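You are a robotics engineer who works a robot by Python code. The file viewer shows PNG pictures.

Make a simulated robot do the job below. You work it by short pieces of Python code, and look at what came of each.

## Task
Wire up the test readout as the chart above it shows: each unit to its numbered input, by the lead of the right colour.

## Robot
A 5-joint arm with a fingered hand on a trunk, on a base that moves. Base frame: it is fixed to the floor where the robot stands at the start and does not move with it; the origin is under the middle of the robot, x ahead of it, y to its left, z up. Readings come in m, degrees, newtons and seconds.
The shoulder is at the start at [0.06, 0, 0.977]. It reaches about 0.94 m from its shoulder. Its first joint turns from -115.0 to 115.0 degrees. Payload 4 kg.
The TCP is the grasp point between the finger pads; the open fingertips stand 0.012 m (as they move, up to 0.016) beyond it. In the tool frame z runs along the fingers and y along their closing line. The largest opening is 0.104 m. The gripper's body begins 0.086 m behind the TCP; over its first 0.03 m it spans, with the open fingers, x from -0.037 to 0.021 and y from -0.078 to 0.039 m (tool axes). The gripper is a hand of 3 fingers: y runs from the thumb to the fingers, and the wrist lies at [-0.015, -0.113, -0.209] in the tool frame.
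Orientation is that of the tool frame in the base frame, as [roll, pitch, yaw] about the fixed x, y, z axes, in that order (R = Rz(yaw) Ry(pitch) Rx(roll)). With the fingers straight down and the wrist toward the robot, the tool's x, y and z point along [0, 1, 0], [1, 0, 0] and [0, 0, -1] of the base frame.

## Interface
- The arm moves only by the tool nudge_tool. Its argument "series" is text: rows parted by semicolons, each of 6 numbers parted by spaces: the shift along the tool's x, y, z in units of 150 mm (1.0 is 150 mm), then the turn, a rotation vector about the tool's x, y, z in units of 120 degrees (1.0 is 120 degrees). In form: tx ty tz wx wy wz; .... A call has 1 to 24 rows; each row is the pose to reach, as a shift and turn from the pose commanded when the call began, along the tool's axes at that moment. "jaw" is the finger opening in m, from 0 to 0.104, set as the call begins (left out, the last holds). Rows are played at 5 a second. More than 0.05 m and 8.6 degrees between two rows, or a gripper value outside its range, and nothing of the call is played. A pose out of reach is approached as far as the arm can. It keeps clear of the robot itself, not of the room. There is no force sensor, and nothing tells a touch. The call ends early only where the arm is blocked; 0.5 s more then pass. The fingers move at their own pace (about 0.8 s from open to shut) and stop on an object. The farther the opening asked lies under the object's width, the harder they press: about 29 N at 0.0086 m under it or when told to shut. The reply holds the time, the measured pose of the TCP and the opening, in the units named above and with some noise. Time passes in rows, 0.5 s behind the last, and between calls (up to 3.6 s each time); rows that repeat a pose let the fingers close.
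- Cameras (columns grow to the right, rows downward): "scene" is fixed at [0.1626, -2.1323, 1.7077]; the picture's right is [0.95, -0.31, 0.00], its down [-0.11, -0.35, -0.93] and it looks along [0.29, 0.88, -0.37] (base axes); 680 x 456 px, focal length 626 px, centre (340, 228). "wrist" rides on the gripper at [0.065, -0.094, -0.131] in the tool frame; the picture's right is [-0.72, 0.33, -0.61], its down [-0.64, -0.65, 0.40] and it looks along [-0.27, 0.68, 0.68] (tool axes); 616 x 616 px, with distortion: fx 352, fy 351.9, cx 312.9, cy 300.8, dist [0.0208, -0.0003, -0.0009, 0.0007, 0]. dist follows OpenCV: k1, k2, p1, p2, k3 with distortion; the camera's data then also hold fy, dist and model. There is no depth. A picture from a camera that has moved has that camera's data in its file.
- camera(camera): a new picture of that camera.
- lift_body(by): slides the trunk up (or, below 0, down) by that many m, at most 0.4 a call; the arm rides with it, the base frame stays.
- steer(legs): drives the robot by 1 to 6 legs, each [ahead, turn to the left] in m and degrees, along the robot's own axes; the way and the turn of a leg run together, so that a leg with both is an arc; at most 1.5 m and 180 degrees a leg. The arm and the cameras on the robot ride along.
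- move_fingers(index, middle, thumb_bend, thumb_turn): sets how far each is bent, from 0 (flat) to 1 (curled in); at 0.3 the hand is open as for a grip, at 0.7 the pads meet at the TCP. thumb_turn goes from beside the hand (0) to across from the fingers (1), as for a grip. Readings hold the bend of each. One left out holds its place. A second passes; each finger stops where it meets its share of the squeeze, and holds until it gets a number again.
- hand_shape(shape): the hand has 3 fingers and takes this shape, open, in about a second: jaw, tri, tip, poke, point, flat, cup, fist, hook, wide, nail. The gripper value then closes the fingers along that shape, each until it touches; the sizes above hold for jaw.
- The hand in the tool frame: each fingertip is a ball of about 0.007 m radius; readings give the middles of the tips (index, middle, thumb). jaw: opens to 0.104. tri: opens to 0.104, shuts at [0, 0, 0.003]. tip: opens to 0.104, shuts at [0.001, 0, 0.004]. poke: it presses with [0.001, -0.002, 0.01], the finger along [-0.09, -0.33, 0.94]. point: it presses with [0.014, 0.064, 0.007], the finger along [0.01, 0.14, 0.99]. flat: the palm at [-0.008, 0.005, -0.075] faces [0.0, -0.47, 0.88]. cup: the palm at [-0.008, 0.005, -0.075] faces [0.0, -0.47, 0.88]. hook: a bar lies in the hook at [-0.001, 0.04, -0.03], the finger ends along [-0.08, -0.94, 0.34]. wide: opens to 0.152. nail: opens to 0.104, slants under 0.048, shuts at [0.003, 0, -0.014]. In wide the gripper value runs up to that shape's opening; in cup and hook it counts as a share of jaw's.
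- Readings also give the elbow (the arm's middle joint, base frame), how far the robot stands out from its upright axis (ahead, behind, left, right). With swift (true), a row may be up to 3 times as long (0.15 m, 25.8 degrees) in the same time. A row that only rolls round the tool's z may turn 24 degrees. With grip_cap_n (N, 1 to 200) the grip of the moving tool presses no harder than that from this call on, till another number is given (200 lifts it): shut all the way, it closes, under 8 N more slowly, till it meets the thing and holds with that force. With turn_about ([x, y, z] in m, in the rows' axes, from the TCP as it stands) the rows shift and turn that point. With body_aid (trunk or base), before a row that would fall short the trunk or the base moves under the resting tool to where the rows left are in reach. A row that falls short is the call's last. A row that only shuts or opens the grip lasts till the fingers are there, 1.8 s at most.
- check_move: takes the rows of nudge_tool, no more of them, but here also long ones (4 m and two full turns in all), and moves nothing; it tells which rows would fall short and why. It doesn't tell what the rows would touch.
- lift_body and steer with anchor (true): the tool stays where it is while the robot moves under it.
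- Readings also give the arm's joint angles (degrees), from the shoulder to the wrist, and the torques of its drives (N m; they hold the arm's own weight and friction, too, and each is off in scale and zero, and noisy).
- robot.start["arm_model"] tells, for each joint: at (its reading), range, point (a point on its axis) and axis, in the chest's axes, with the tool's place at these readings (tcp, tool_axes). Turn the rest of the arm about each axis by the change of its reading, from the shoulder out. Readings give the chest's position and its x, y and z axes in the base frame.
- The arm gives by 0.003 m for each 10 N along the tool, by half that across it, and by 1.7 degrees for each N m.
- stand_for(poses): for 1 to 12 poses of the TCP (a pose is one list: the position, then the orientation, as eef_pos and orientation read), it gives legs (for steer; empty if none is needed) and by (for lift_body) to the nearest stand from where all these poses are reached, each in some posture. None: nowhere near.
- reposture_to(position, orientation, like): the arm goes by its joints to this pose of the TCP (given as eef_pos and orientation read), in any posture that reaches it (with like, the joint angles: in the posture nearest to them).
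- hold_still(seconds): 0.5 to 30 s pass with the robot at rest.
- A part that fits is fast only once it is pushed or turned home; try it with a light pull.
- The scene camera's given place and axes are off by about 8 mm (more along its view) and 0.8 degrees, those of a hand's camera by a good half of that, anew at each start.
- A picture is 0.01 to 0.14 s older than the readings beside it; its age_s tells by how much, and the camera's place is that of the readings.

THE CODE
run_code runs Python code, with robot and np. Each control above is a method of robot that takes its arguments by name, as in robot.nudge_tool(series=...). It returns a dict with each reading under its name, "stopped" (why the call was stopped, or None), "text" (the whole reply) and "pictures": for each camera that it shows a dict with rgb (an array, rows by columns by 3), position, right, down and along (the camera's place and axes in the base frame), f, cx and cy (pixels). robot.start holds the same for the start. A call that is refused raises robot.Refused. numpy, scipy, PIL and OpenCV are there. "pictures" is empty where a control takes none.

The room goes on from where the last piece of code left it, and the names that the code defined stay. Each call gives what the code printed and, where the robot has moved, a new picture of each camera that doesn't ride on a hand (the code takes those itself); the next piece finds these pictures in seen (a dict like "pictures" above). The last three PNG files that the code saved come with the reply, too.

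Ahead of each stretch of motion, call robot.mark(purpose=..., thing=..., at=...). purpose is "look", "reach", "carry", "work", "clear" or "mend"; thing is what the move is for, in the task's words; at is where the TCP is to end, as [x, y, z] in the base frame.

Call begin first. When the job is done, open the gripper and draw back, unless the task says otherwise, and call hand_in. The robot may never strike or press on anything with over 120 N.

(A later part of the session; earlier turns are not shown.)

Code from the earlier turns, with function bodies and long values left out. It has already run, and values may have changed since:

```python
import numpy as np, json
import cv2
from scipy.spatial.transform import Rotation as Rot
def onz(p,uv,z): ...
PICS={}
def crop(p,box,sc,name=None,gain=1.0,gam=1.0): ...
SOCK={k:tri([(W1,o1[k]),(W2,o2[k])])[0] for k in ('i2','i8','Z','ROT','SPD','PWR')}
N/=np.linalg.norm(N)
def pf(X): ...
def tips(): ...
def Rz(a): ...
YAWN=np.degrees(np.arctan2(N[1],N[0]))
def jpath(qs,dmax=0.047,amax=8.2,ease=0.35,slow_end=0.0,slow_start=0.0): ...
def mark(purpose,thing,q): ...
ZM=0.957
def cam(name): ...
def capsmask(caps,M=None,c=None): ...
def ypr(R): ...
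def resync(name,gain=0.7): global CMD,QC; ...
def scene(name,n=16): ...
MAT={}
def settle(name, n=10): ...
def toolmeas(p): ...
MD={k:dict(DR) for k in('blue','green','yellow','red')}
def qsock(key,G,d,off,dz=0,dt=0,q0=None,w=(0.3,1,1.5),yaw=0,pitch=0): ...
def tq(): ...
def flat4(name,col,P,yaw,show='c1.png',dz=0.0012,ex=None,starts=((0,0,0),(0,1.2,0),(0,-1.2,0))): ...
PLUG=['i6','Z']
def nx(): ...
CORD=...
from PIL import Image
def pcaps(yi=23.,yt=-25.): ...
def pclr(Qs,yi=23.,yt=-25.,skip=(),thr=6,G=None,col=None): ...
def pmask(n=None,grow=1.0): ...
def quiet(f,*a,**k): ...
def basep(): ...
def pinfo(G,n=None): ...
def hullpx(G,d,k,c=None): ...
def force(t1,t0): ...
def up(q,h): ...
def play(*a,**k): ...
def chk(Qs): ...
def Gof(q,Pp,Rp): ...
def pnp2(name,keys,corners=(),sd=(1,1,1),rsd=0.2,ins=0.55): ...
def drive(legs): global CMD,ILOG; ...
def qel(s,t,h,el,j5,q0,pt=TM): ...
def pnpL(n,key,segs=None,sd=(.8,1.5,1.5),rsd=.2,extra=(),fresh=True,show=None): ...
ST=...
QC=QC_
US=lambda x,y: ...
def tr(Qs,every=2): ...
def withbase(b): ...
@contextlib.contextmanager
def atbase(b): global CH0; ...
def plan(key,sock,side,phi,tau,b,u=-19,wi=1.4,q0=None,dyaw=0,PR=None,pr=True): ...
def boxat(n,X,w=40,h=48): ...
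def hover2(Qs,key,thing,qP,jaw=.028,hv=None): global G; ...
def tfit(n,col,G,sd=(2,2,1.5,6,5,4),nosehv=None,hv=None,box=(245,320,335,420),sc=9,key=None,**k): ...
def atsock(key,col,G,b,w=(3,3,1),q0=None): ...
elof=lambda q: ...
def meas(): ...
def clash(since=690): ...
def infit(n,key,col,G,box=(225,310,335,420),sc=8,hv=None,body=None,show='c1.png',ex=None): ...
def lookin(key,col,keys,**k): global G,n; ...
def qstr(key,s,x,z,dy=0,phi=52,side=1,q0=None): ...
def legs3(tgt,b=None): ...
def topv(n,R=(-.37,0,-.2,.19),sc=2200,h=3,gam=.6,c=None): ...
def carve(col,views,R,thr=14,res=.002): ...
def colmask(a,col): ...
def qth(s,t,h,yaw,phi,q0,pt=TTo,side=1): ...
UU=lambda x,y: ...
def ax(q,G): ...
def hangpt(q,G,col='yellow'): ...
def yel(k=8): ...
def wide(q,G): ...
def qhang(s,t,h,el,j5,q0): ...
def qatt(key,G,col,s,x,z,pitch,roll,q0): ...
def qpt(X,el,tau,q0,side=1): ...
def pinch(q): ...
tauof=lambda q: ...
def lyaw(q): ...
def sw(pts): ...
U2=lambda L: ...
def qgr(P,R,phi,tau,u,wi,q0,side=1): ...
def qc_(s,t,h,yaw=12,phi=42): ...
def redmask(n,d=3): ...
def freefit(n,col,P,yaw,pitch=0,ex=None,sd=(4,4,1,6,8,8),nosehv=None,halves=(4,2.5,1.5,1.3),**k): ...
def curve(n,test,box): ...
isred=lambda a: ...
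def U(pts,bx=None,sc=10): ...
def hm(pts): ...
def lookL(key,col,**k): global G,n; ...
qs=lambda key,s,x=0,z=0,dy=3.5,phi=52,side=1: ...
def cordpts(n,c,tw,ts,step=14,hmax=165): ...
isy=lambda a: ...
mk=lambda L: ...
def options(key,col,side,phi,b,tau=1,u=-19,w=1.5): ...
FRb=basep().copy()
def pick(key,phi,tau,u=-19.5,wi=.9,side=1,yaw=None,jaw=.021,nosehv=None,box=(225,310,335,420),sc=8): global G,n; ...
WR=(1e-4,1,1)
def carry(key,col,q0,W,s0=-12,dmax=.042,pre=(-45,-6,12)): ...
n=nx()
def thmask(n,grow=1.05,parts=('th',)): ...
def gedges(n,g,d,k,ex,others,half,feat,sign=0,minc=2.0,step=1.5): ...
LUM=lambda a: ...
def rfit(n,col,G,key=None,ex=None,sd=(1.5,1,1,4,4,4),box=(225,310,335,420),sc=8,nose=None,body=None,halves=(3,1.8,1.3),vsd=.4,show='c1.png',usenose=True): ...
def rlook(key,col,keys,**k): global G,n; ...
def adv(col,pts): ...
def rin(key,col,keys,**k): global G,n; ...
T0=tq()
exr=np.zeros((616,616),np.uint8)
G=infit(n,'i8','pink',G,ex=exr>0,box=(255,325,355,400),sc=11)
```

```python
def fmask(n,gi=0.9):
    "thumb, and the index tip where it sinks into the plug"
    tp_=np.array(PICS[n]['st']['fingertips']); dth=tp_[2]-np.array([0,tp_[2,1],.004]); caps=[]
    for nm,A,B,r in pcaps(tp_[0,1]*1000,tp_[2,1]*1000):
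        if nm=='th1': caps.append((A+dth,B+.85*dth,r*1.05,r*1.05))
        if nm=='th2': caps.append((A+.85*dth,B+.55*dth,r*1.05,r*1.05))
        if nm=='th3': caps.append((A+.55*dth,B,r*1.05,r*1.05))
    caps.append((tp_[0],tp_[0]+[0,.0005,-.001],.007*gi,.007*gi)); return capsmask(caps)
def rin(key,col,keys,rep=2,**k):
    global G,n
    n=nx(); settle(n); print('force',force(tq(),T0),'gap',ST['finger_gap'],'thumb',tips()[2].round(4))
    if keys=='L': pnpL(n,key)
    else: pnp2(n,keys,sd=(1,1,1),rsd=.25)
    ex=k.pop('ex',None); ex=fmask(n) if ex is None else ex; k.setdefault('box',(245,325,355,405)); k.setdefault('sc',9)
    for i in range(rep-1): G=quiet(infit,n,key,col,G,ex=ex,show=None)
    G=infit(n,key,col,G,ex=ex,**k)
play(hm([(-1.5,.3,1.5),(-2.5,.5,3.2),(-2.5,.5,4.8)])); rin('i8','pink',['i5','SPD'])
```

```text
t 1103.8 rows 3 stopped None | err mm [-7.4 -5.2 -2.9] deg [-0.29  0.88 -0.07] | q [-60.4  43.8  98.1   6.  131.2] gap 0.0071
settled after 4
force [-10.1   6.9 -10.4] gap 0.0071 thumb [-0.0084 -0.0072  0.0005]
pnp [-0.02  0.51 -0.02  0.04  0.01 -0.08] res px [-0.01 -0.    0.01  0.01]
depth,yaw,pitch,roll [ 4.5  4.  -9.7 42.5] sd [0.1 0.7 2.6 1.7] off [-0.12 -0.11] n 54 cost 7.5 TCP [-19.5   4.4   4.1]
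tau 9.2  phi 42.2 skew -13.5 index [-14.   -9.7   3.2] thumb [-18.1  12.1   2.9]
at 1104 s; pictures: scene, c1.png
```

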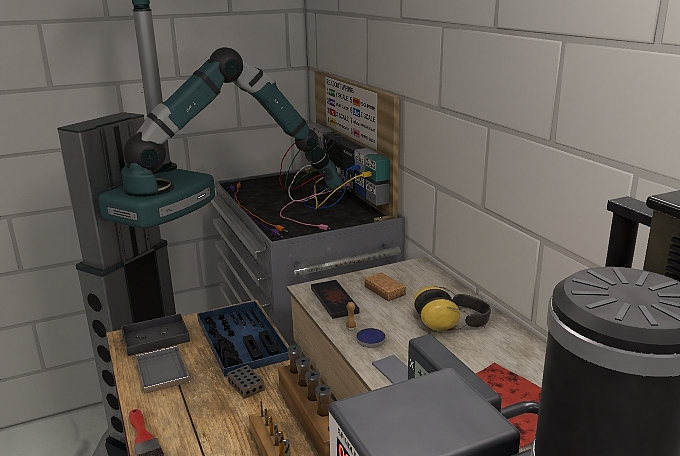

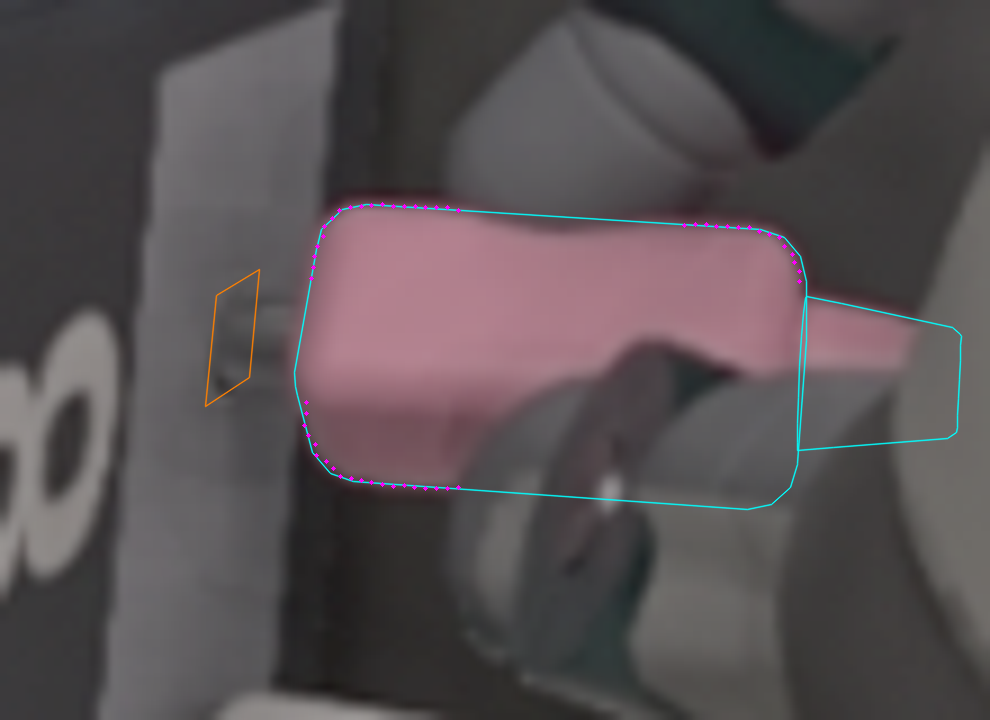

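```python
play(hm([(-1.5,-.3,-.3),(-3,-.5,-.8)]),cap=10); rin('i8','pink',['i5','SPD'])
```

```text
t 1104.7 rows 2 stopped None | err mm [-5.5 -4.5 -1. ] deg [-0.35  0.48 -0.12] | q [-60.4  43.6  98.5   5.4 131.2] gap 0.0071
force [-7.9  3.6 -5.7] gap 0.0071 thumb [-0.0064 -0.0092  0.0016]
pnp [ 0.23  0.38 -0.04  0.   -0.   -0.01] res px [-0.   -0.   -0.    0.01]
depth,yaw,pitch,roll [ 5.  -0.2 -1.5 44.3] sd [0.2 0.7 2.3 1.6] off [ 0.05 -0.05] n 52 cost 6.3 TCP [-20.    3.1   5.1]
tau 7.9  phi 44.1 skew -4.1 index [-13.  -11.1   1.2] thumb [-18.6  11.8   2. ]
at 1105 s; pictures: scene, c1.png
```

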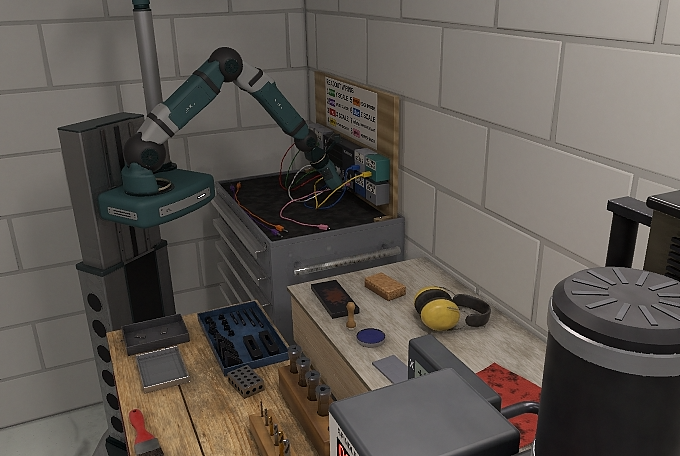

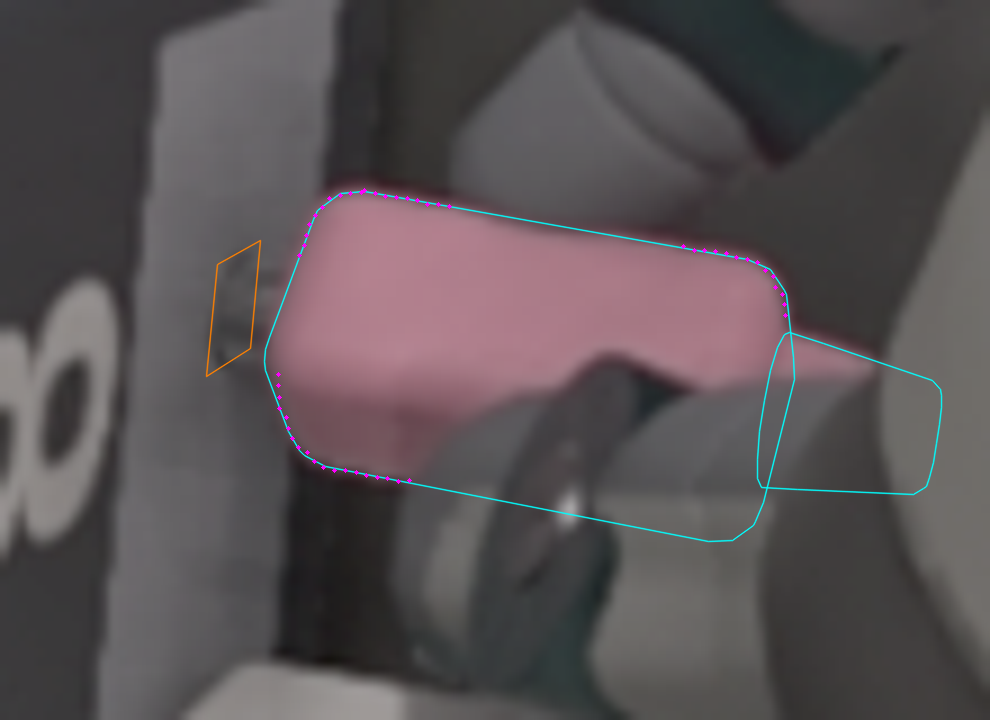

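```python
play(hm([(2,-.2,.3),(4,-.4,.6),(6,-.6,.9)]),cap=11); rin('i8','pink',['i5','SPD'])
```

```text
t 1105.6 rows 3 stopped None | err mm [-6.4 -4.3 -1.5] deg [-0.38  0.48 -0.03] | q [-60.5  44.   97.4   6.1 131.1] gap 0.0059
force [-8.7  4.5 -7. ] gap 0.0059 thumb [-0.0052 -0.009   0.0024]
pnp [-1.14 -0.77  0.47  0.07  0.01 -0.03] res px [ 0.    0.02  0.02 -0.03]
depth,yaw,pitch,roll [ 9.2 -0.8  1.7 44.9] sd [0.2 0.6 1.9 1.8] off [-0.14 -0.09] n 49 cost 4.1 TCP [-16.    3.2   6.4]
tau 7.4  phi 45.5 skew -1.1 index [-12.7 -10.8   1.8] thumb [-17.9  11.5   2.4]
at 1106 s; pictures: scene, c1.png
```

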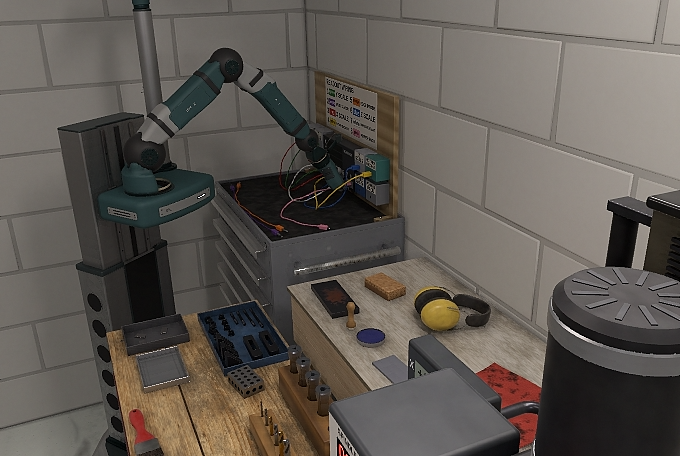

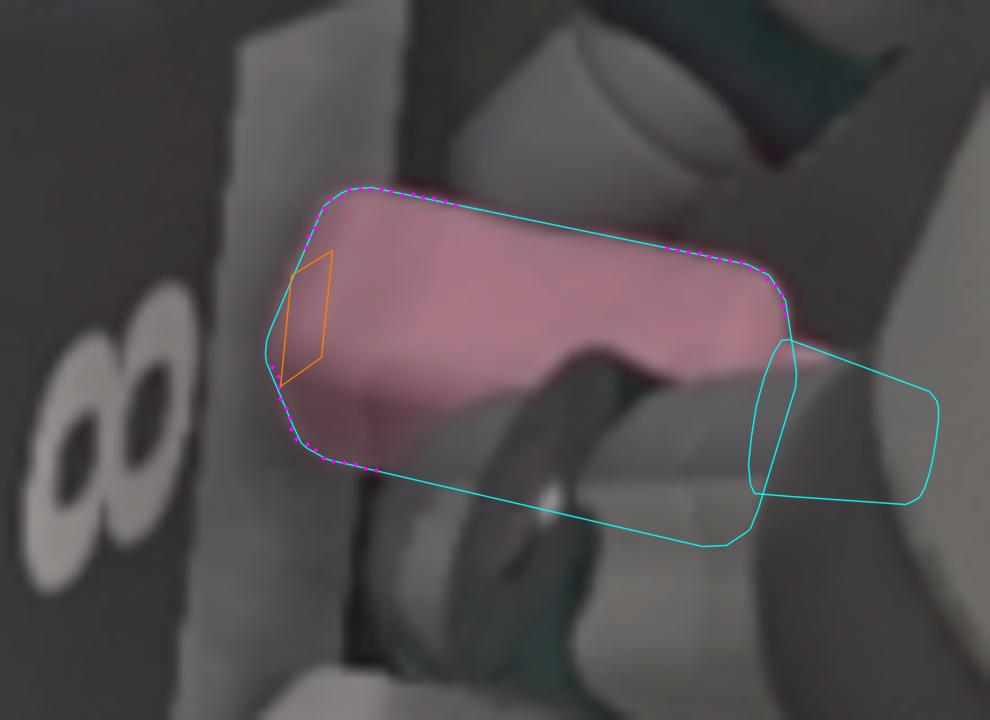

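```python
play(hm([(3,-.2,0),(3,-.2,0),(-2,1,-.8),(-7,2.5,-2.2),(-10.5,3.5,-3.2),(-13,3.8,-3.5)])); rin('i8','pink',['i5','SPD'])
```

```text
t 1107.2 rows 6 stopped None | err mm [ 2.8 -0.4  0.7] deg [-0.09 -0.33  0.07] | q [-60.4  43.5  99.1   4.  131. ] gap 0.0038
settled after 7
force [ 8.1 -0.8 -1.7] gap 0.0038 thumb [-0.0009 -0.011   0.0028]
pnp [ 0.26  0.   -0.19 -0.02  0.   -0.01] res px [-0.   -0.01 -0.    0.01]
depth,yaw,pitch,roll [ 9.  -0.9  0.5 48.4] sd [0.2 0.8 2.4 2.2] off [ 0.08 -0.  ] n 40 cost 3.1 TCP [-18.1   3.4   3.5]
tau 3.9  phi 45.2 skew -1.4 index [-13.5 -10.9   1.6] thumb [-16.3  11.2   3.2]
at 1107 s; pictures: scene, c1.png
```

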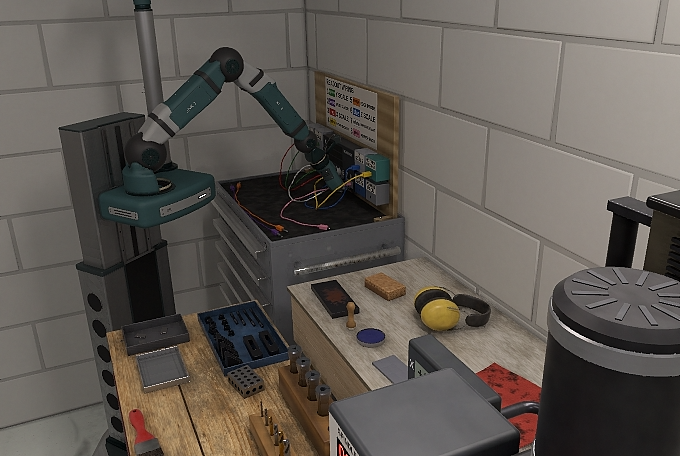

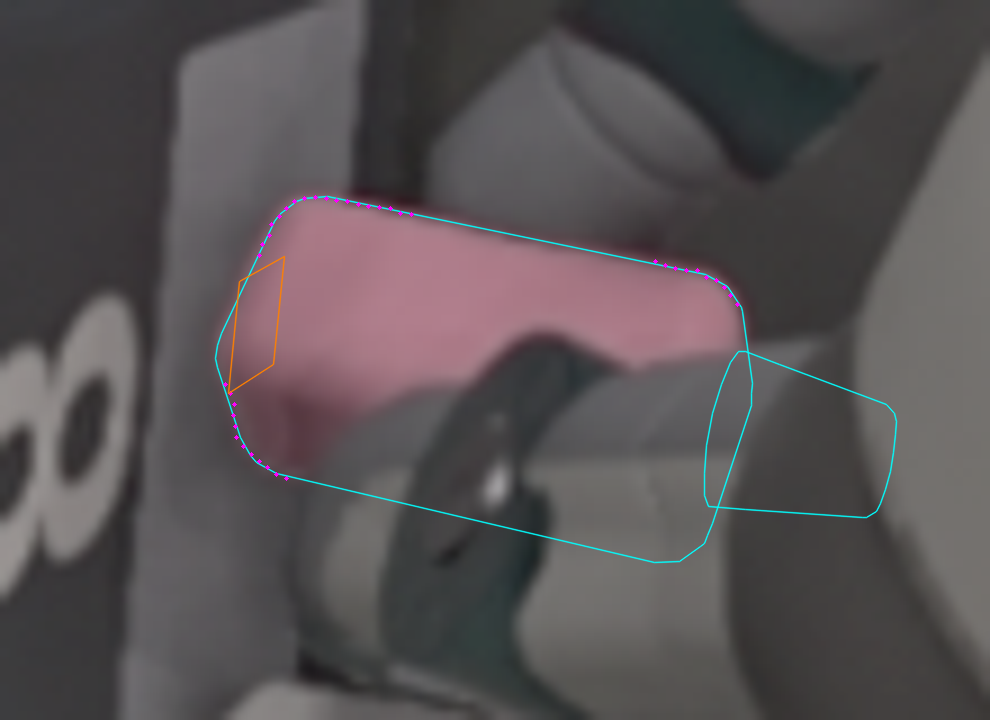

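```python
mark('clear','pink lead in input 8',up(QC,60))
play(hm([(2.8,0,0)]),jaw=.018,cap=5); play([QC]); PLUG.append('i8')
Qs=hm([(-5,2,3),(-15,6,9),(-32,8,20),(-55,0,42),(-80,-15,70)]); print(pclr(Qs,16,-17,thr=2))
play(Qs); n=nx(); settle(n); pnp2(n,['i5','SPD'],sd=(1,1,1),rsd=.3)
Pt,Rt=toolmeas(PICS[n]); g=(Rt.T@(SOCK['i8']-Pt),Rt.T@Rz(YAWN)@Rot.from_euler('x',48,degrees=True).as_matrix())
g=infit(n,'i8','pink',g,ex=fmask(n),box=boxat(n,SOCK['i8']-N*.012,45,45),sc=9)
c=scene('s_now',8); crop(dict(rgb=c['rgb']),(225,130,400,250),6,'c2.png',gam=.7)
def opt2(key,col,g,b,q0j=140):
    d=MD[col]
    with atbase(b):
        q,e=quiet(qsock,key,g,d,-d['Ln'],q0=[b[2]-np.degrees(np.arctan2(pf(SOCK[key])[1]-b[1],-b[0])),50,90,-8,q0j],w=WR); q2,_=quiet(qsock,key,g,d,.005,q0=q,w=WR); cl=pclr([q2,(q+q2)/2,q],11.5,-12,skip=tuple(MAT),thr=3)
        print('   ',key,q.round(0),'rpy',e,'el %.0f'%elof(q),[c_[:3] for c_ in cl if c_[2][0]!='~'],[c_[:3] for c_ in cl if c_[2][0]=='~'][:3])
for d_ in (0,.06,.11,.16):
    b=np.array([FRb[0]-d_*np.cos(np.radians(FRb[2])),FRb[1]-d_*np.sin(np.radians(FRb[2])),FRb[2]]); print('d',d_)
    for key,sk in (('orangeL','i5'),('purpleL','SPD')):
        P_,y_=MAT[key]
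        with atbase(b): q=qgr(P_,Rz(y_),58,3,-21,.9,[-95,50,115,-45,70]); g=Gof(q,P_,Rz(y_)); print('  ',key,q.round(0),[c_[:3] for c_ in pclr([q],17,-18,thr=1,skip=(key,)) if c_[2]!='mat'],end=' '); pinfo(g)
        opt2(sk,key[:-1],g,b)
```

```text
t 1107.9 rows 1 stopped None | err mm [-0.3 -1.3  0.2] deg [-0.15 -0.14  0.09] | q [-60.3  43.6  99.    4.2 131. ] gap 0.0131
t 1108.3 rows 1 stopped None | err mm [-0.4 -1.6  0.4] deg [-0.15 -0.14  0.04] | q [-60.3  43.6  99.    4.2 131. ] gap 0.0181
[(-10.2, 'mid3', '~blue Z', 0), (-7.1, 'idx3', '~blue Z', 2), (-5.9, 'idx2', '~blue Z', 2), (-0.8, 'idx1', 'in i8', 0), (0.4, 'palmI', '~blue Z', 0)]
t 1110.5 rows 5 stopped None | err mm [-2.6 -1.6  0.4] deg [-0.34 -0.25  0.29] | q [-62.8  25.9 116.5   4.4 132.6] gap 0.0178
settled after 4
pnp [ 0.21 -0.03  0.08 -0.02 -0.04  0.03] res px [ 0.   -0.   -0.01  0.  ]
depth,yaw,pitch,roll [ 8.7 -0.5  3.  47.7] sd [0.3 0.5 1.4 2.5] off [0.1  0.05] n 67 cost 5.3 TCP [-100.7  -11.1   73.3]
tau 5.4  phi 46.0 skew 0.8 index [-102.    41.4   34.2] thumb [-102.4   74.2   38. ]
d 0
   orangeL [-100.   54.  121.  -59.   72.] [(-8.1, 'th1', 'purpleL'), (-3.7, 'th2', 'purpleL')] tau 3.0  phi 58.0 skew 17.0 index [-16.8 -15.9   0.6] thumb [-26.5  15.5   2.9]
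    i5 [-69.  51. 106. -36. 144.] rpy [61.6  0.   0. ] el 31 [(-2.4, 'idx2', 'in i6'), (-1.3, 'idx1', 'in i6')] [(-14.6, 'palmM', '~white'), (-14.6, 'palmM', '~yellow'), (-10.4, 'idx3', '~white')]
   purpleL [-101.   53.  127.  -63.   72.] [(0.8, 'th2', 'rimF')] tau 3.0  phi 58.0 skew 6.1 index [-19.9 -16.4   0.6] thumb [-23.5  16.3   3. ]
    SPD [-55.  45. 109. -21. 129.] rpy [48.7  0.   0. ] el 42 [] [(-13.2, 'palmI', '~yellow'), (-10.4, 'palmM', '~yellow'), (0.5, 'th3', '~blue Z')]
d 0.06
   orangeL [-94.  53. 123. -60.  72.] [(-8.3, 'th1', 'purpleL'), (-3.6, 'th2', 'purpleL')] tau 3.0  phi 58.0 skew 11.1 index [-18.5 -16.3   0.6] thumb [-24.9  16.    3. ]
    i5 [-64.  51. 100. -23. 140.] rpy [57.4  0.   0. ] el 37 [(-3.8, 'idx2', 'in i6'), (-2.7, 'idx1', 'in i6')] [(-14.0, 'palmM', '~white'), (-9.7, 'mid2', '~blue i6'), (-9.7, 'mid3', '~blue i6')]
   purpleL [-95.  52. 129. -64.  72.] [(-0.1, 'th2', 'rimF')] tau 3.0  phi 58.0 skew -0.1 index [-21.7 -16.5   0.6] thumb [-21.7  16.5   3. ]
    SPD [-51.  47.  99.  -9. 129.] rpy [48.6  0.   0. ] el 47 [] [(-13.5, 'palmI', '~yellow'), (-12.1, 'palmM', '~yellow'), (-3.8, 'th3', '~blue Z')]
d 0.11
   orangeL [-89.  53. 124. -61.  72.] [(-8.3, 'th1', 'purpleL'), (-3.5, 'th2', 'purpleL')] tau 3.0  phi 58.0 skew 6.1 index [-19.9 -16.4   0.6] thumb [-23.5  16.3   3. ]
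    i5 [-61.  52.  93. -13. 139.] rpy [55.5  0.   0. ] el 42 [(-3.4, 'idx2', 'in i6'), (-2.3, 'idx1', 'in i6')] [(-9.4, 'mid3', '~blue i6'), (-9.2, 'idx2', '~blue i6'), (-8.4, 'mid2', '~blue i6')]
   purpleL [-89.  52. 130. -65.  72.] [(-0.5, 'th2', 'rimF'), (0.6, 'th1', 'rimF')] tau 3.0  phi 58.0 skew -5.4 index [-23.2 -16.3   0.6] thumb [-20.2  16.5   3. ]
    SPD [-47.  51.  88.   3. 129.] rpy [49.2  0.   0. ] el 51 [] [(-13.4, 'palmM', '~yellow'), (-13.1, 'palmI', '~yellow'), (-6.9, 'th3', '~blue Z')]
d 0.16
   orangeL [-84.  53. 125. -60.  72.] [(-8.3, 'th1', 'purpleL'), (-3.4, 'th2', 'purpleL'), (0.4, 'mid2', 'purpleL')] tau 3.0  phi 58.0 skew 1.1 index [-21.3 -16.5   0.6] thumb [-22.   16.5   3. ]
    i5 [-57.  54.  84.  -2. 138.] rpy [54.4  0.   0. ] el 46 [(-2.2, 'idx2', 'in i6'), (-1.1, 'idx1', 'in i6')] [(-8.5, 'idx2', '~blue i6'), (-5.6, 'mid3', '~blue i6'), (-4.6, 'mid2', '~blue i6')]
   purpleL [-84.  52. 130. -65.  71.] [(-0.8, 'th2', 'rimF'), (0.3, 'th1', 'rimF')] tau 3.0  phi 58.0 skew -10.7 index [-24.7 -16.    0.7] thumb [-18.6  16.3   3. ]
    SPD [-45.  56.  75.  15. 130.] rpy [50.1  0.   0. ] el 56 [] [(-12.4, 'palmI', '~yellow'), (-9.5, 'th3', '~blue Z'), (-8.8, 'palmM', '~yellow')]
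at 1110 s; pictures: scene, c1.png, c2.png
```

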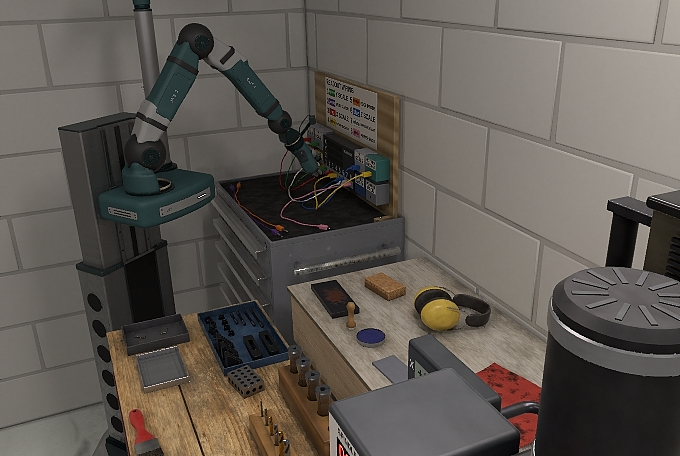

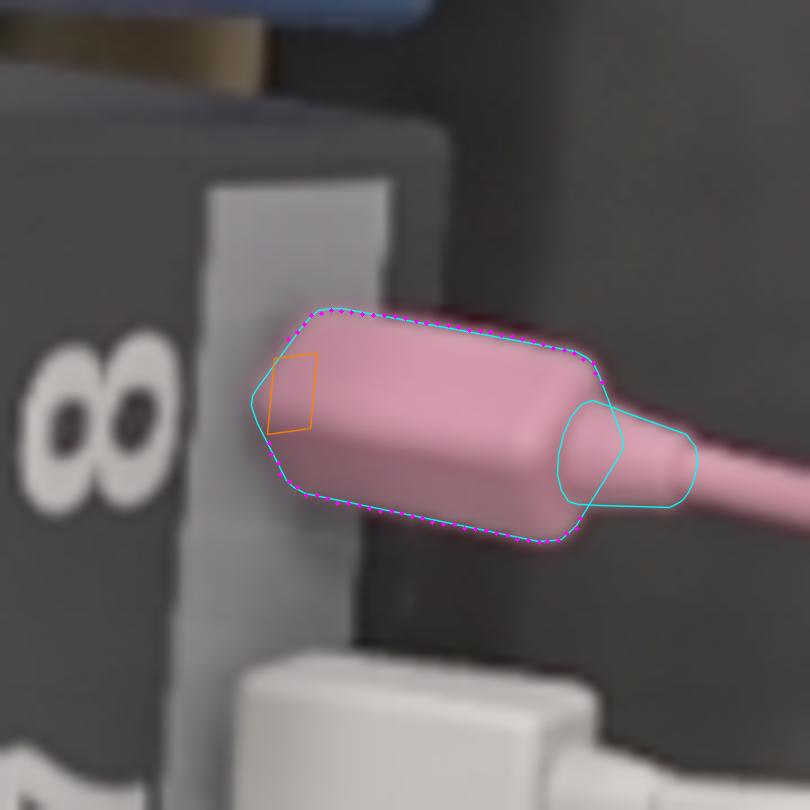

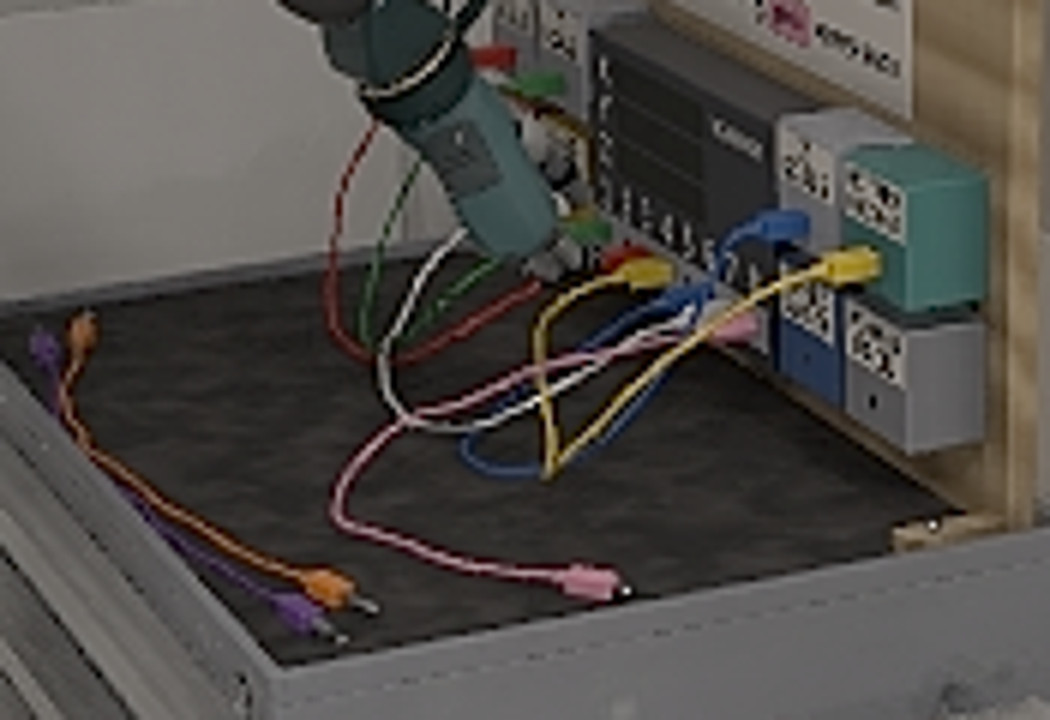

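```python
crop(dict(rgb=c['rgb']),(300,210,350,240),22,'c2.png',gam=.7)
for u in ((565,578),(615,586),(632,590),(500,574),(420,557),(340,520),(350,470),(410,418)): print((pf(onz(c,np.array(u)/6+[225,130]-.5,ZM+.007))-[0,0,ZM]).round(3))
print('orangeR',(pf(onz(c,np.array((352,595))/6+[225,130]-.5,ZM+.007))-[0,0,ZM]).round(3),pf(MAT['orangeR'][0]).round(3))
crop(PICS[n],(0,0,616,616),1.8,'c1.png',gam=.6)
```

```text
[-0.192 -0.425  0.007]
[-0.173 -0.447  0.007]
[-0.167 -0.457  0.007]
[-0.221 -0.405  0.007]
[-0.25  -0.363  0.007]
[-0.27  -0.291  0.007]
[-0.238 -0.217  0.007]
[-0.176 -0.148  0.007]
orangeR [-0.302 -0.399  0.007] [-0.302 -0.392  0.967]
at 1110 s; pictures: c2.png, c1.png
```

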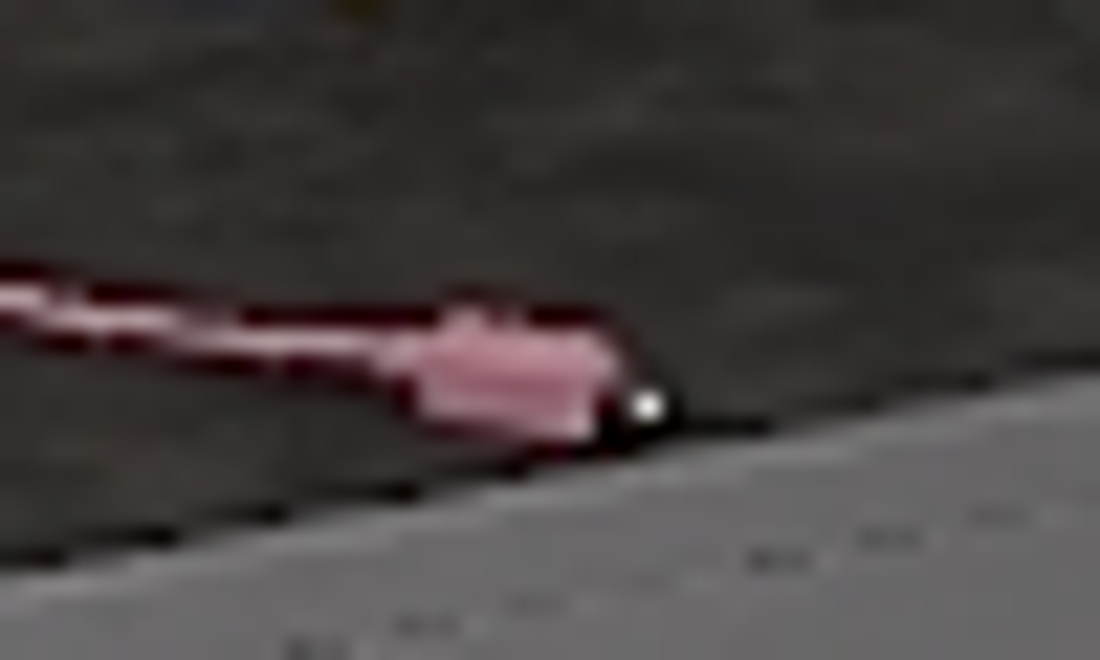

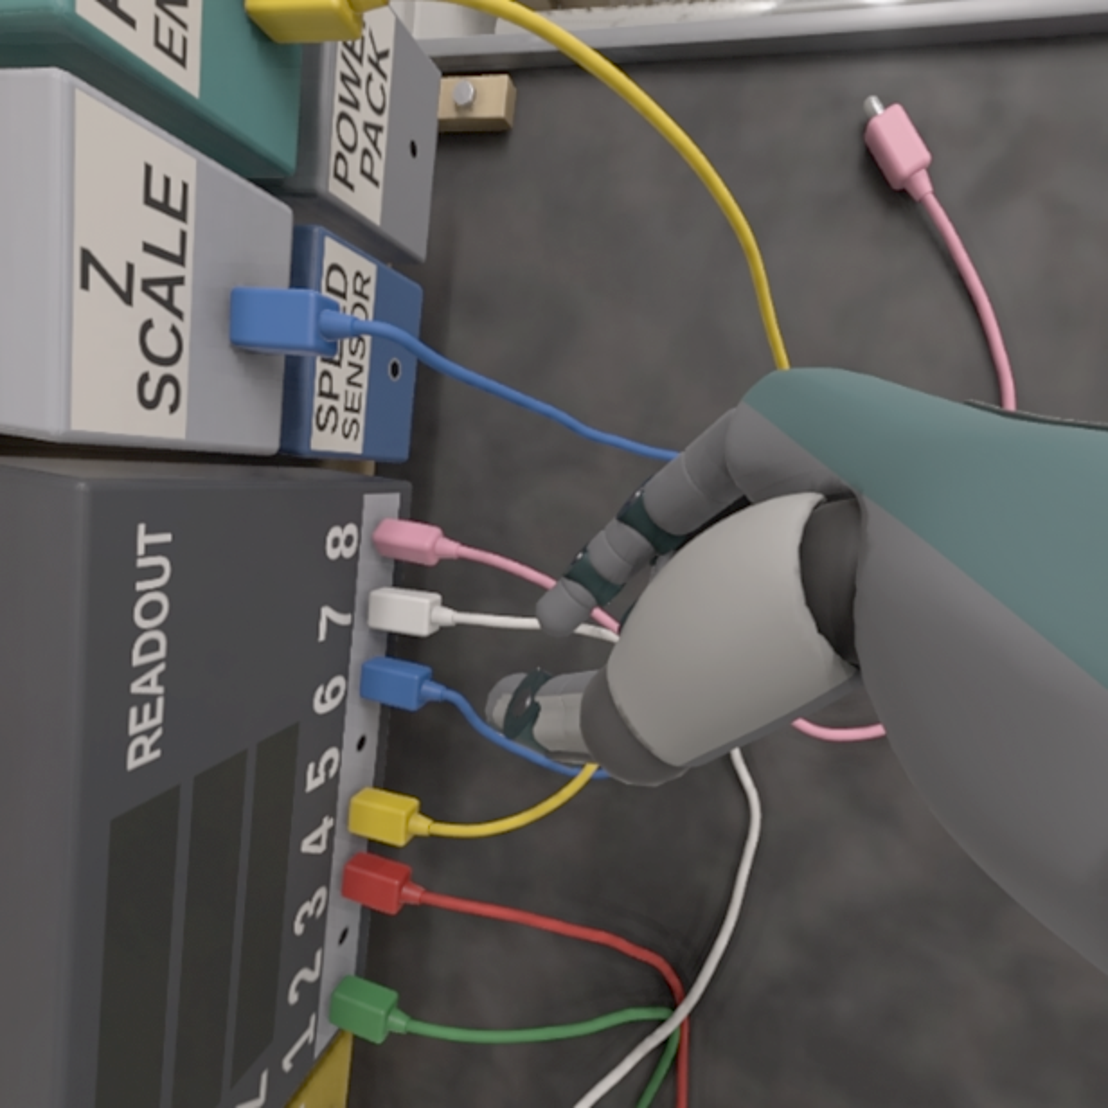

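```python
cw=cam(n); A_=onz(cw,np.array([880,116])/1.8,ZM+.0072); B_=onz(cw,np.array([915,180])/1.8,ZM+.0072); dv=pf(A_)-pf(B_); y0=np.degrees(np.arctan2(dv[1],dv[0])); print(pf(A_).round(3),y0)
Pk,Rk=freefit(n,'pink',A_,y0,0,ex=np.zeros((616,616),bool),sd=(4,4,.7,15,5,8),halves=(4,2.5,1.5,1.3))
_,MAT['pinkR']=flat4(n,'pink',Pk,YAWN+ypr(Rz(YAWN).T@Rk)[0],ex=pmask(n),show='c2.png',starts=((0,0,0),))
P_,y_=MAT['pinkR']
for d_ in (0,.06,.11,.16):
    b=np.array([FRb[0]-d_*np.cos(np.radians(FRb[2])),FRb[1]-d_*np.sin(np.radians(FRb[2])),FRb[2]])
    for phi in (52,60):
        with atbase(b): q=qgr(P_,Rz(y_),phi,2,-20,.9,[-45,50,115,-45,-70],side=-1); g=Gof(q,P_,Rz(y_)); print('d',d_,q.round(0),[c_[:3] for c_ in pclr([q],17,-18,thr=3,skip=('pinkR',)) if c_[2]!='mat'],end=' '); pinfo(g)
        opt2('PWR','pink',g,b,-130)
```

```text
[-0.171 -0.443  0.967] -54.442901878633045
efit [-0.4  0.3 -0.1  2.4  2.7  0.2 -0.1] sd [0.3 0.3 0.7 2.1 2.4 0.9 0.1] n 79 0 rms px 0.18
tau 61.6  phi -1.3 skew 30.3 index [-121.8  176.7  108.9] thumb [-138.1  190.   134.4]
front [-0.1711 -0.443   0.007 ] ypr [-54.3   2.7   2.4]
flat [-0.171  -0.4428] yaw -53.1 moved [-0.1  0.2] 1.2 rms 11.5
theta -156.8 nose down 15.0 left side down 28.8 front XHD [ 11.7 246.1  59.1] index [-112.6  174.   121.5] thumb [-127.3  186.5  148.3]
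d 0 [-48.  44. 134. -57. -66.] [] tau 2.0  phi 52.0 skew -4.2 index [-21.   16.5   2.1] thumb [-19.2 -16.5   3.1]
    PWR [ -53.   43.   99.    2. -133.] rpy [-51.9   0.   -0. ] el 54 [] [(-9.1, 'th3', '~yellow')]
d 0 [-49.  48. 135. -68. -72.] [] tau 2.0  phi 60.0 skew -7.1 index [-21.9  16.4   2. ] thumb [-18.4 -16.4   2.9]
    PWR [ -52.   43.  101.   -2. -143.] rpy [-59.1   0.   -0. ] el 52 [] [(-11.9, 'th3', '~yellow'), (-6.8, 'palmI', '~yellow')]
d 0.06 [-43.  46. 126. -51. -67.] [] tau 2.0  phi 52.0 skew 0.4 index [-19.7  16.5   2.1] thumb [-20.5 -16.5   3.1]
    PWR [ -49.   48.   92.    1. -134.] rpy [-53.1   0.   -0. ] el 50 [] [(-7.4, 'th3', '~yellow')]
d 0.06 [-44.  49. 127. -62. -72.] [] tau 2.0  phi 60.0 skew -2.4 index [-20.6  16.5   2. ] thumb [-19.8 -16.5   3. ]
    PWR [ -48.   48.   94.   -4. -146.] rpy [-60.9   0.   -0. ] el 48 [] [(-10.6, 'th3', '~yellow'), (-5.8, 'palmI', '~yellow')]
d 0.11 [-40.  48. 119. -46. -67.] [] tau 2.0  phi 52.0 skew 3.8 index [-18.7  16.5   2.1] thumb [-21.5 -16.4   3.1]
    PWR [ -46.   53.   84.    1. -136.] rpy [-54.4   0.   -0. ] el 47 [] [(-5.7, 'th3', '~yellow')]
d 0.11 [-40.  51. 120. -56. -73.] [] tau 2.0  phi 60.0 skew 1.0 index [-19.6  16.5   2. ] thumb [-20.8 -16.5   3. ]
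    PWR [ -45.   53.   87.   -5. -148.] rpy [-62.7   0.   -0. ] el 45 [] [(-9.0, 'th3', '~yellow'), (-5.3, 'palmI', '~yellow')]
d 0.16 [-37.  50. 111. -41. -67.] [] tau 2.0  phi 52.0 skew 6.7 index [-17.9  16.4   2.1] thumb [-22.3 -16.3   3.1]
    PWR [ -43.   58.   75.    2. -137.] rpy [-55.9   0.   -0. ] el 45 [] [(-3.7, 'th3', '~yellow')]
d 0.16 [-37.  53. 113. -51. -73.] [] tau 2.0  phi 60.0 skew 3.9 index [-18.8  16.5   2. ] thumb [-21.6 -16.4   2.9]
    PWR [ -43.   58.   79.   -5. -150.] rpy [-64.8   0.   -0. ] el 42 [] [(-7.2, 'th3', '~yellow'), (-4.7, 'palmI', '~yellow')]
at 1110 s; pictures: c1.png, c2.png
```

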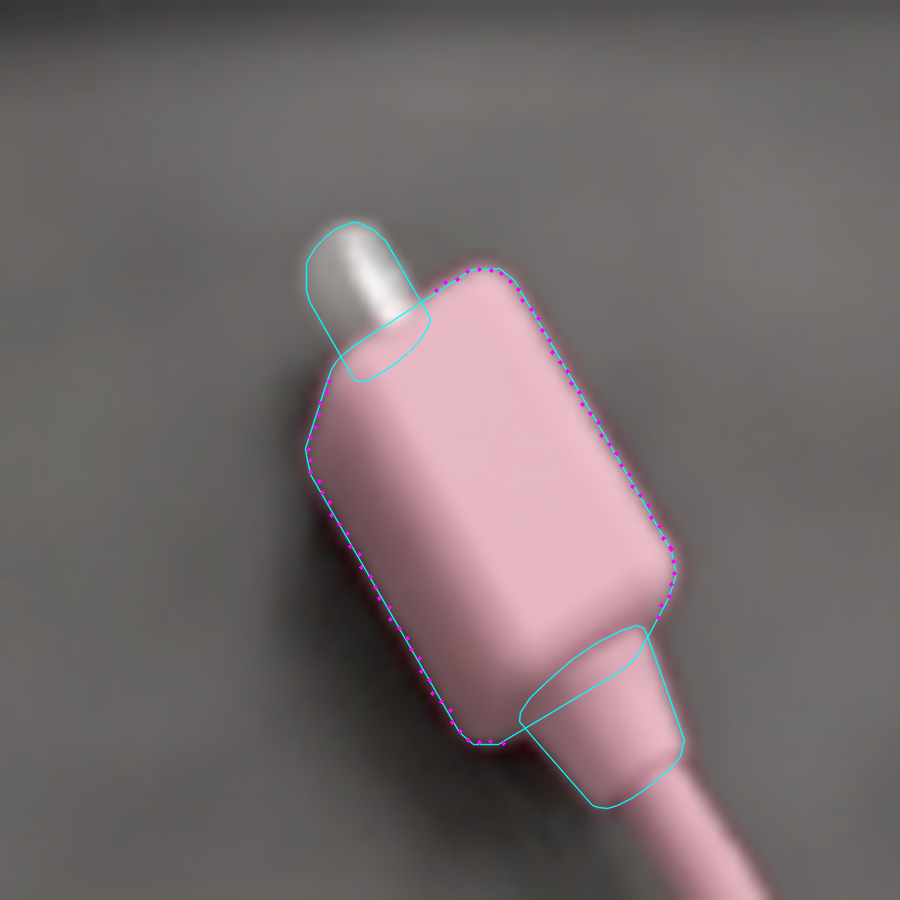

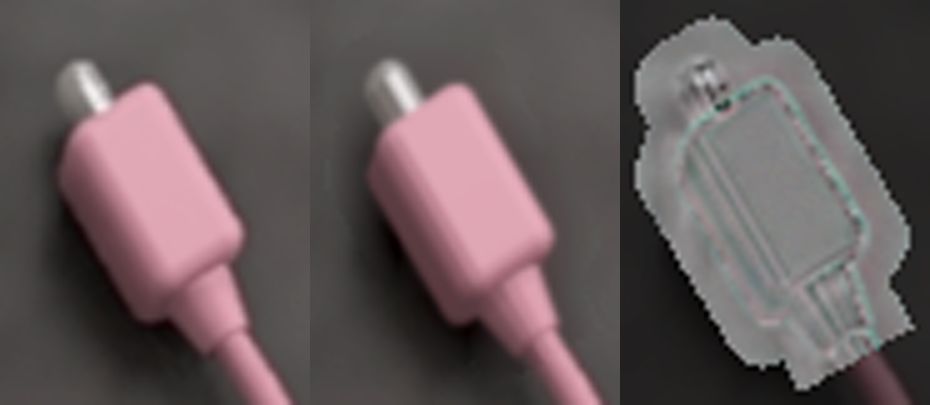

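```python
CORD['pink']=mk([(-.037,-.252,.07),(-.07,-.243,.063),(-.11,-.215,.048),(-.16,-.19,.025),(-.22,-.2,.008),(-.265,-.27,.003),(-.25,-.36,.003),(-.2,-.41,.006)])
robot.mark(purpose='reach',thing='pink lead, right plug',at=[round(float(v),4) for v in P_])
drive([[-.11,0]]); FR2=basep().copy()
qP=qgr(P_,Rz(y_),59,2,-20,.9,[-40,51,120,-56,-73],side=-1); pinfo(Gof(qP,P_,Rz(y_))); qH=up(qP,20)
qA=qel(-.235,-.28,175,42,25,QC); qB=qel(-.225,-.40,85,32,-62,qP)
Qs=jpath([QC,qA,qB,qH],slow_end=.012); print(len(Qs),pclr(Qs,19,-20,thr=5)); print(chk(Qs[:12])[:40]); tr(Qs,4)
```

```text
1112.0 stopped None base [ -0.7812  -0.2086 -54.1103] err [-1.8 -2.   0.2]
tau 2.0  phi 59.0 skew 1.5 index [-19.4  16.5   2. ] thumb [-20.9 -16.5   3. ]
26 []
every row is in reach
fingertips at the 
[-62.  25. 117.   4. 129.] [-0.166 -0.155  0.151] cam [-0.208 -0.205  0.312]
[-56.  17. 124.   0.  92.] [-0.199 -0.199  0.179] cam [-0.248 -0.207  0.345]
[-51.  13. 130.  -5.  56.] [-0.228 -0.241  0.178] cam [-0.295 -0.205  0.335]
[-48.  12. 132. -12.  22.] [-0.235 -0.286  0.179] cam [-0.33  -0.215  0.306]
[-45.  15. 131. -20. -12.] [-0.229 -0.33   0.164] cam [-0.353 -0.245  0.252]
[-43.  23. 131. -31. -46.] [-0.224 -0.375  0.125] cam [-0.37  -0.297  0.177]
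[-40.  46. 122. -52. -71.] [-0.187 -0.422  0.037] cam [-0.348 -0.357  0.053]
[-40.  47. 122. -53. -72.] [-0.184 -0.424  0.031] cam [-0.345 -0.359  0.046]
at 1112 s; pictures: scene
```

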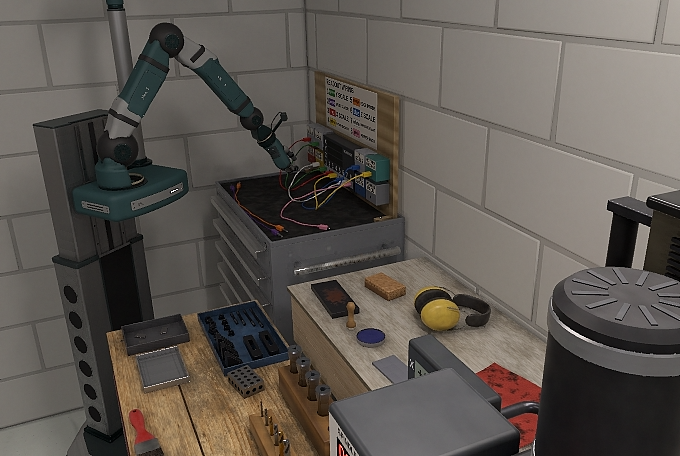

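```python
print(pclr([qP],17,-18,thr=12,skip=('pinkR',)))
mark('reach','pink lead, right plug',qP); play(Qs,jaw=.024,cap=6.5)
n=nx(); settle(n); cw=cam(n); Pt,Rt=toolmeas(PICS[n]); g=(Rt.T@(P_-Pt),Rt.T@Rz(y_)); bx2=boxat(n,P_+Rz(y_)@[-.015,0,0],55,55)
im=np.array(crop(PICS[n],bx2,8,gam=.6))
for j in (0,1,2): cv2.polylines(im,[np.round((hullpx(g,MD['pink'],j)-bx2[:2]+.5)*8).astype(np.int32)],True,(0,255,255),1,cv2.LINE_AA)
Image.fromarray(im).save('c1.png'); print(bx2); crop(PICS[n],(0,0,616,616),1.6,'c2.png',gam=.6)
```

```text
[(1.0, 'idx1', 'mat', 0), (2.0, 'th1', 'mat', 0), (6.4, 'idx2', 'mat', 0), (7.1, 'cam', 'rimF', 0), (9.9, 'th2', 'mat', 0), (11.3, 'th2', '~pink', 0)]
t 1115.0 rows 13 stopped None | err mm [-0.7 -2.4  0.2] deg [-0.55 -0.01  0.38] | q [-47.5  11.7 131.6 -12.1  21. ] gap 0.0224
t 1118.8 rows 13 stopped None | err mm [ 0.2 -3.8  0.9] deg [-0.59 -0.22 -0.01] | q [-39.8  47.  121.4 -53.1 -72.4] gap 0.0224
settled after 3
(206, 291, 316, 401)
at 1119 s; pictures: scene, c1.png, c2.png
```

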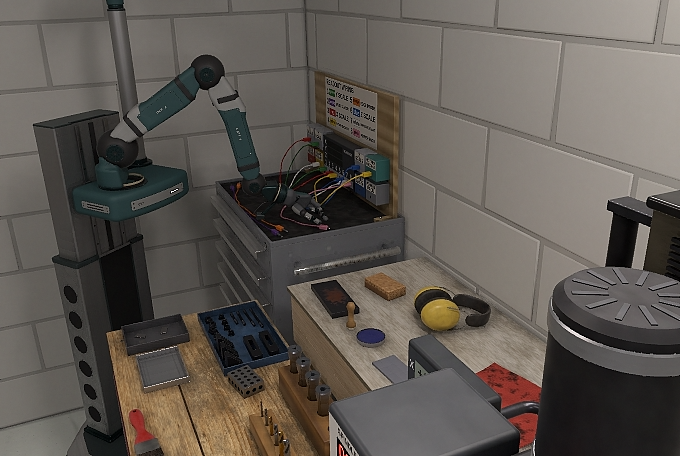

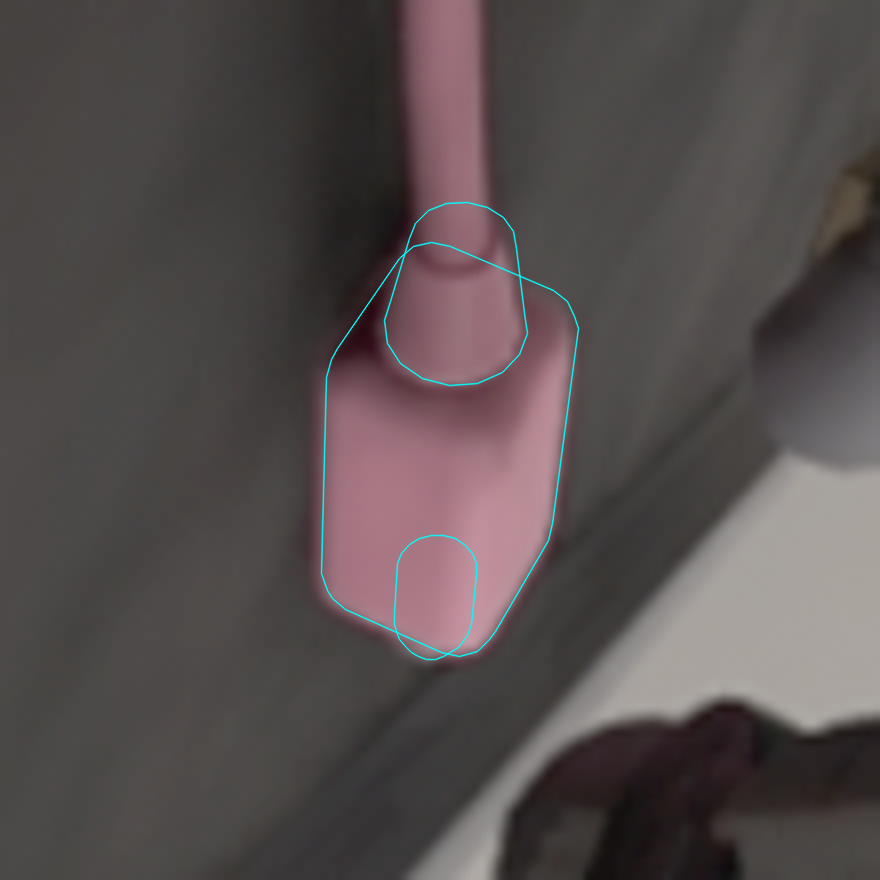

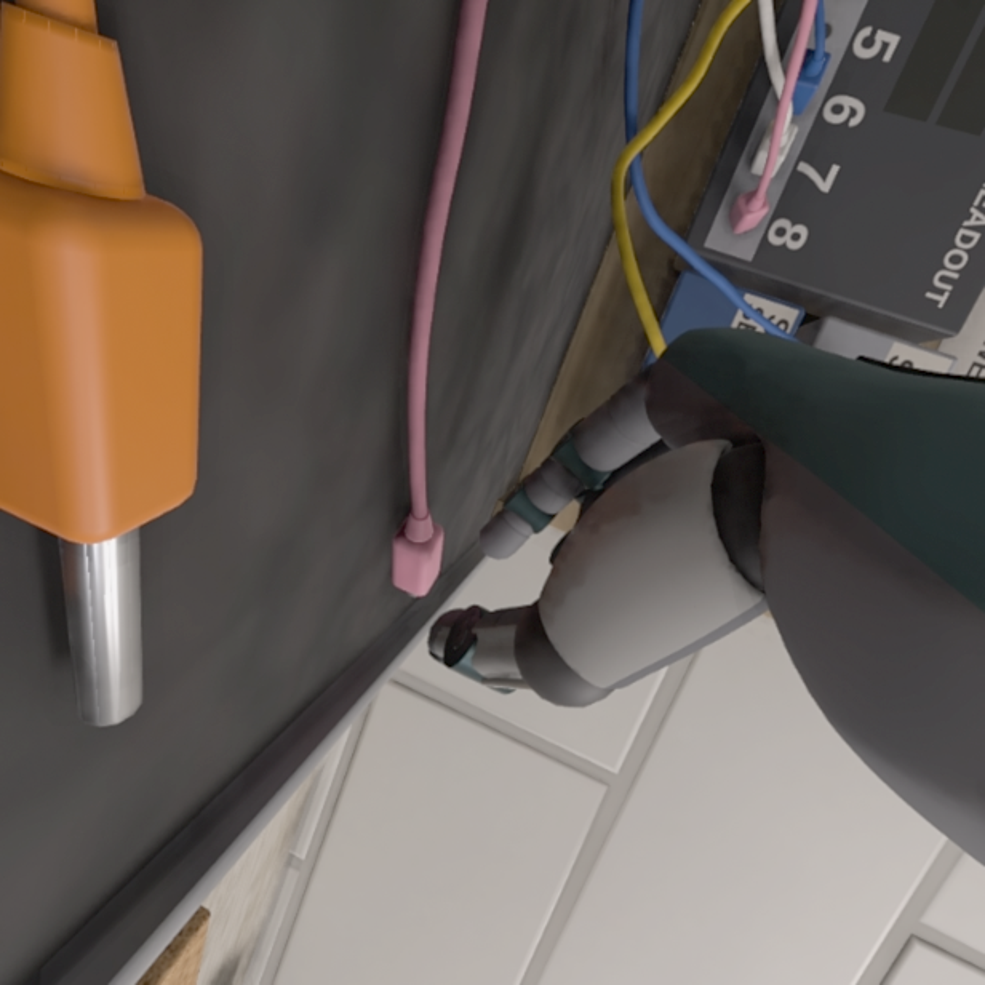

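```python
resync(n,1)
qP=qgr(P_,Rz(y_),59,1,-20,.3,QC,side=-1); g=Gof(qP,P_,Rz(y_)); pinfo(g)
play([up(qP,9),up(qP,2),qP],jaw=.021,cap=6.5); play([qP],jaw=0,cap=6.5)
n=nx(); settle(n); Pt,Rt=toolmeas(PICS[n]); g=(Rt.T@(P_-Pt),Rt.T@Rz(y_)); pinfo(g,n)
bx=(250,305,340,405); G=rfit(n,'pink',g,ex=fmask(n),sd=(1,1.5,.7,3,2,4),usenose=False,box=bx,sc=9)
```

```text
tau 1.0  phi 59.0 skew 1.9 index [-18.1  18.9  -0.1] thumb [-20.9 -20.    2. ]
t 1119.8 rows 3 stopped None | err mm [ 0.2 -0.6  0.8] deg [ 0.16  0.28 -0.  ] | q [-40.1  50.5 120.2 -55.5 -70.8] gap 0.0218
t 1121.1 rows 1 stopped None | err mm [ 0.  -0.6  0.7] deg [ 0.16  0.28 -0.  ] | q [-40.1  50.5 120.2 -55.5 -70.8] gap 0.0102
settled after 2
tau 1.1  phi 58.7 skew 1.9 index [-19.4  10.3   0.6] thumb [-19.8 -12.1   2.4]
rfit [ 0.5 -0.  -0.7 -1.3  0.4  0.7  0. ] sd [0.7 0.4 0.2 1.8 1.5 3.5 0.2] n 18 0 cost 2.4
tau -0.2  phi 59.1 skew 2.6 index [-19.8  10.3   1.5] thumb [-20.5 -12.1   2.7]
at 1121 s; pictures: scene, c1.png
```

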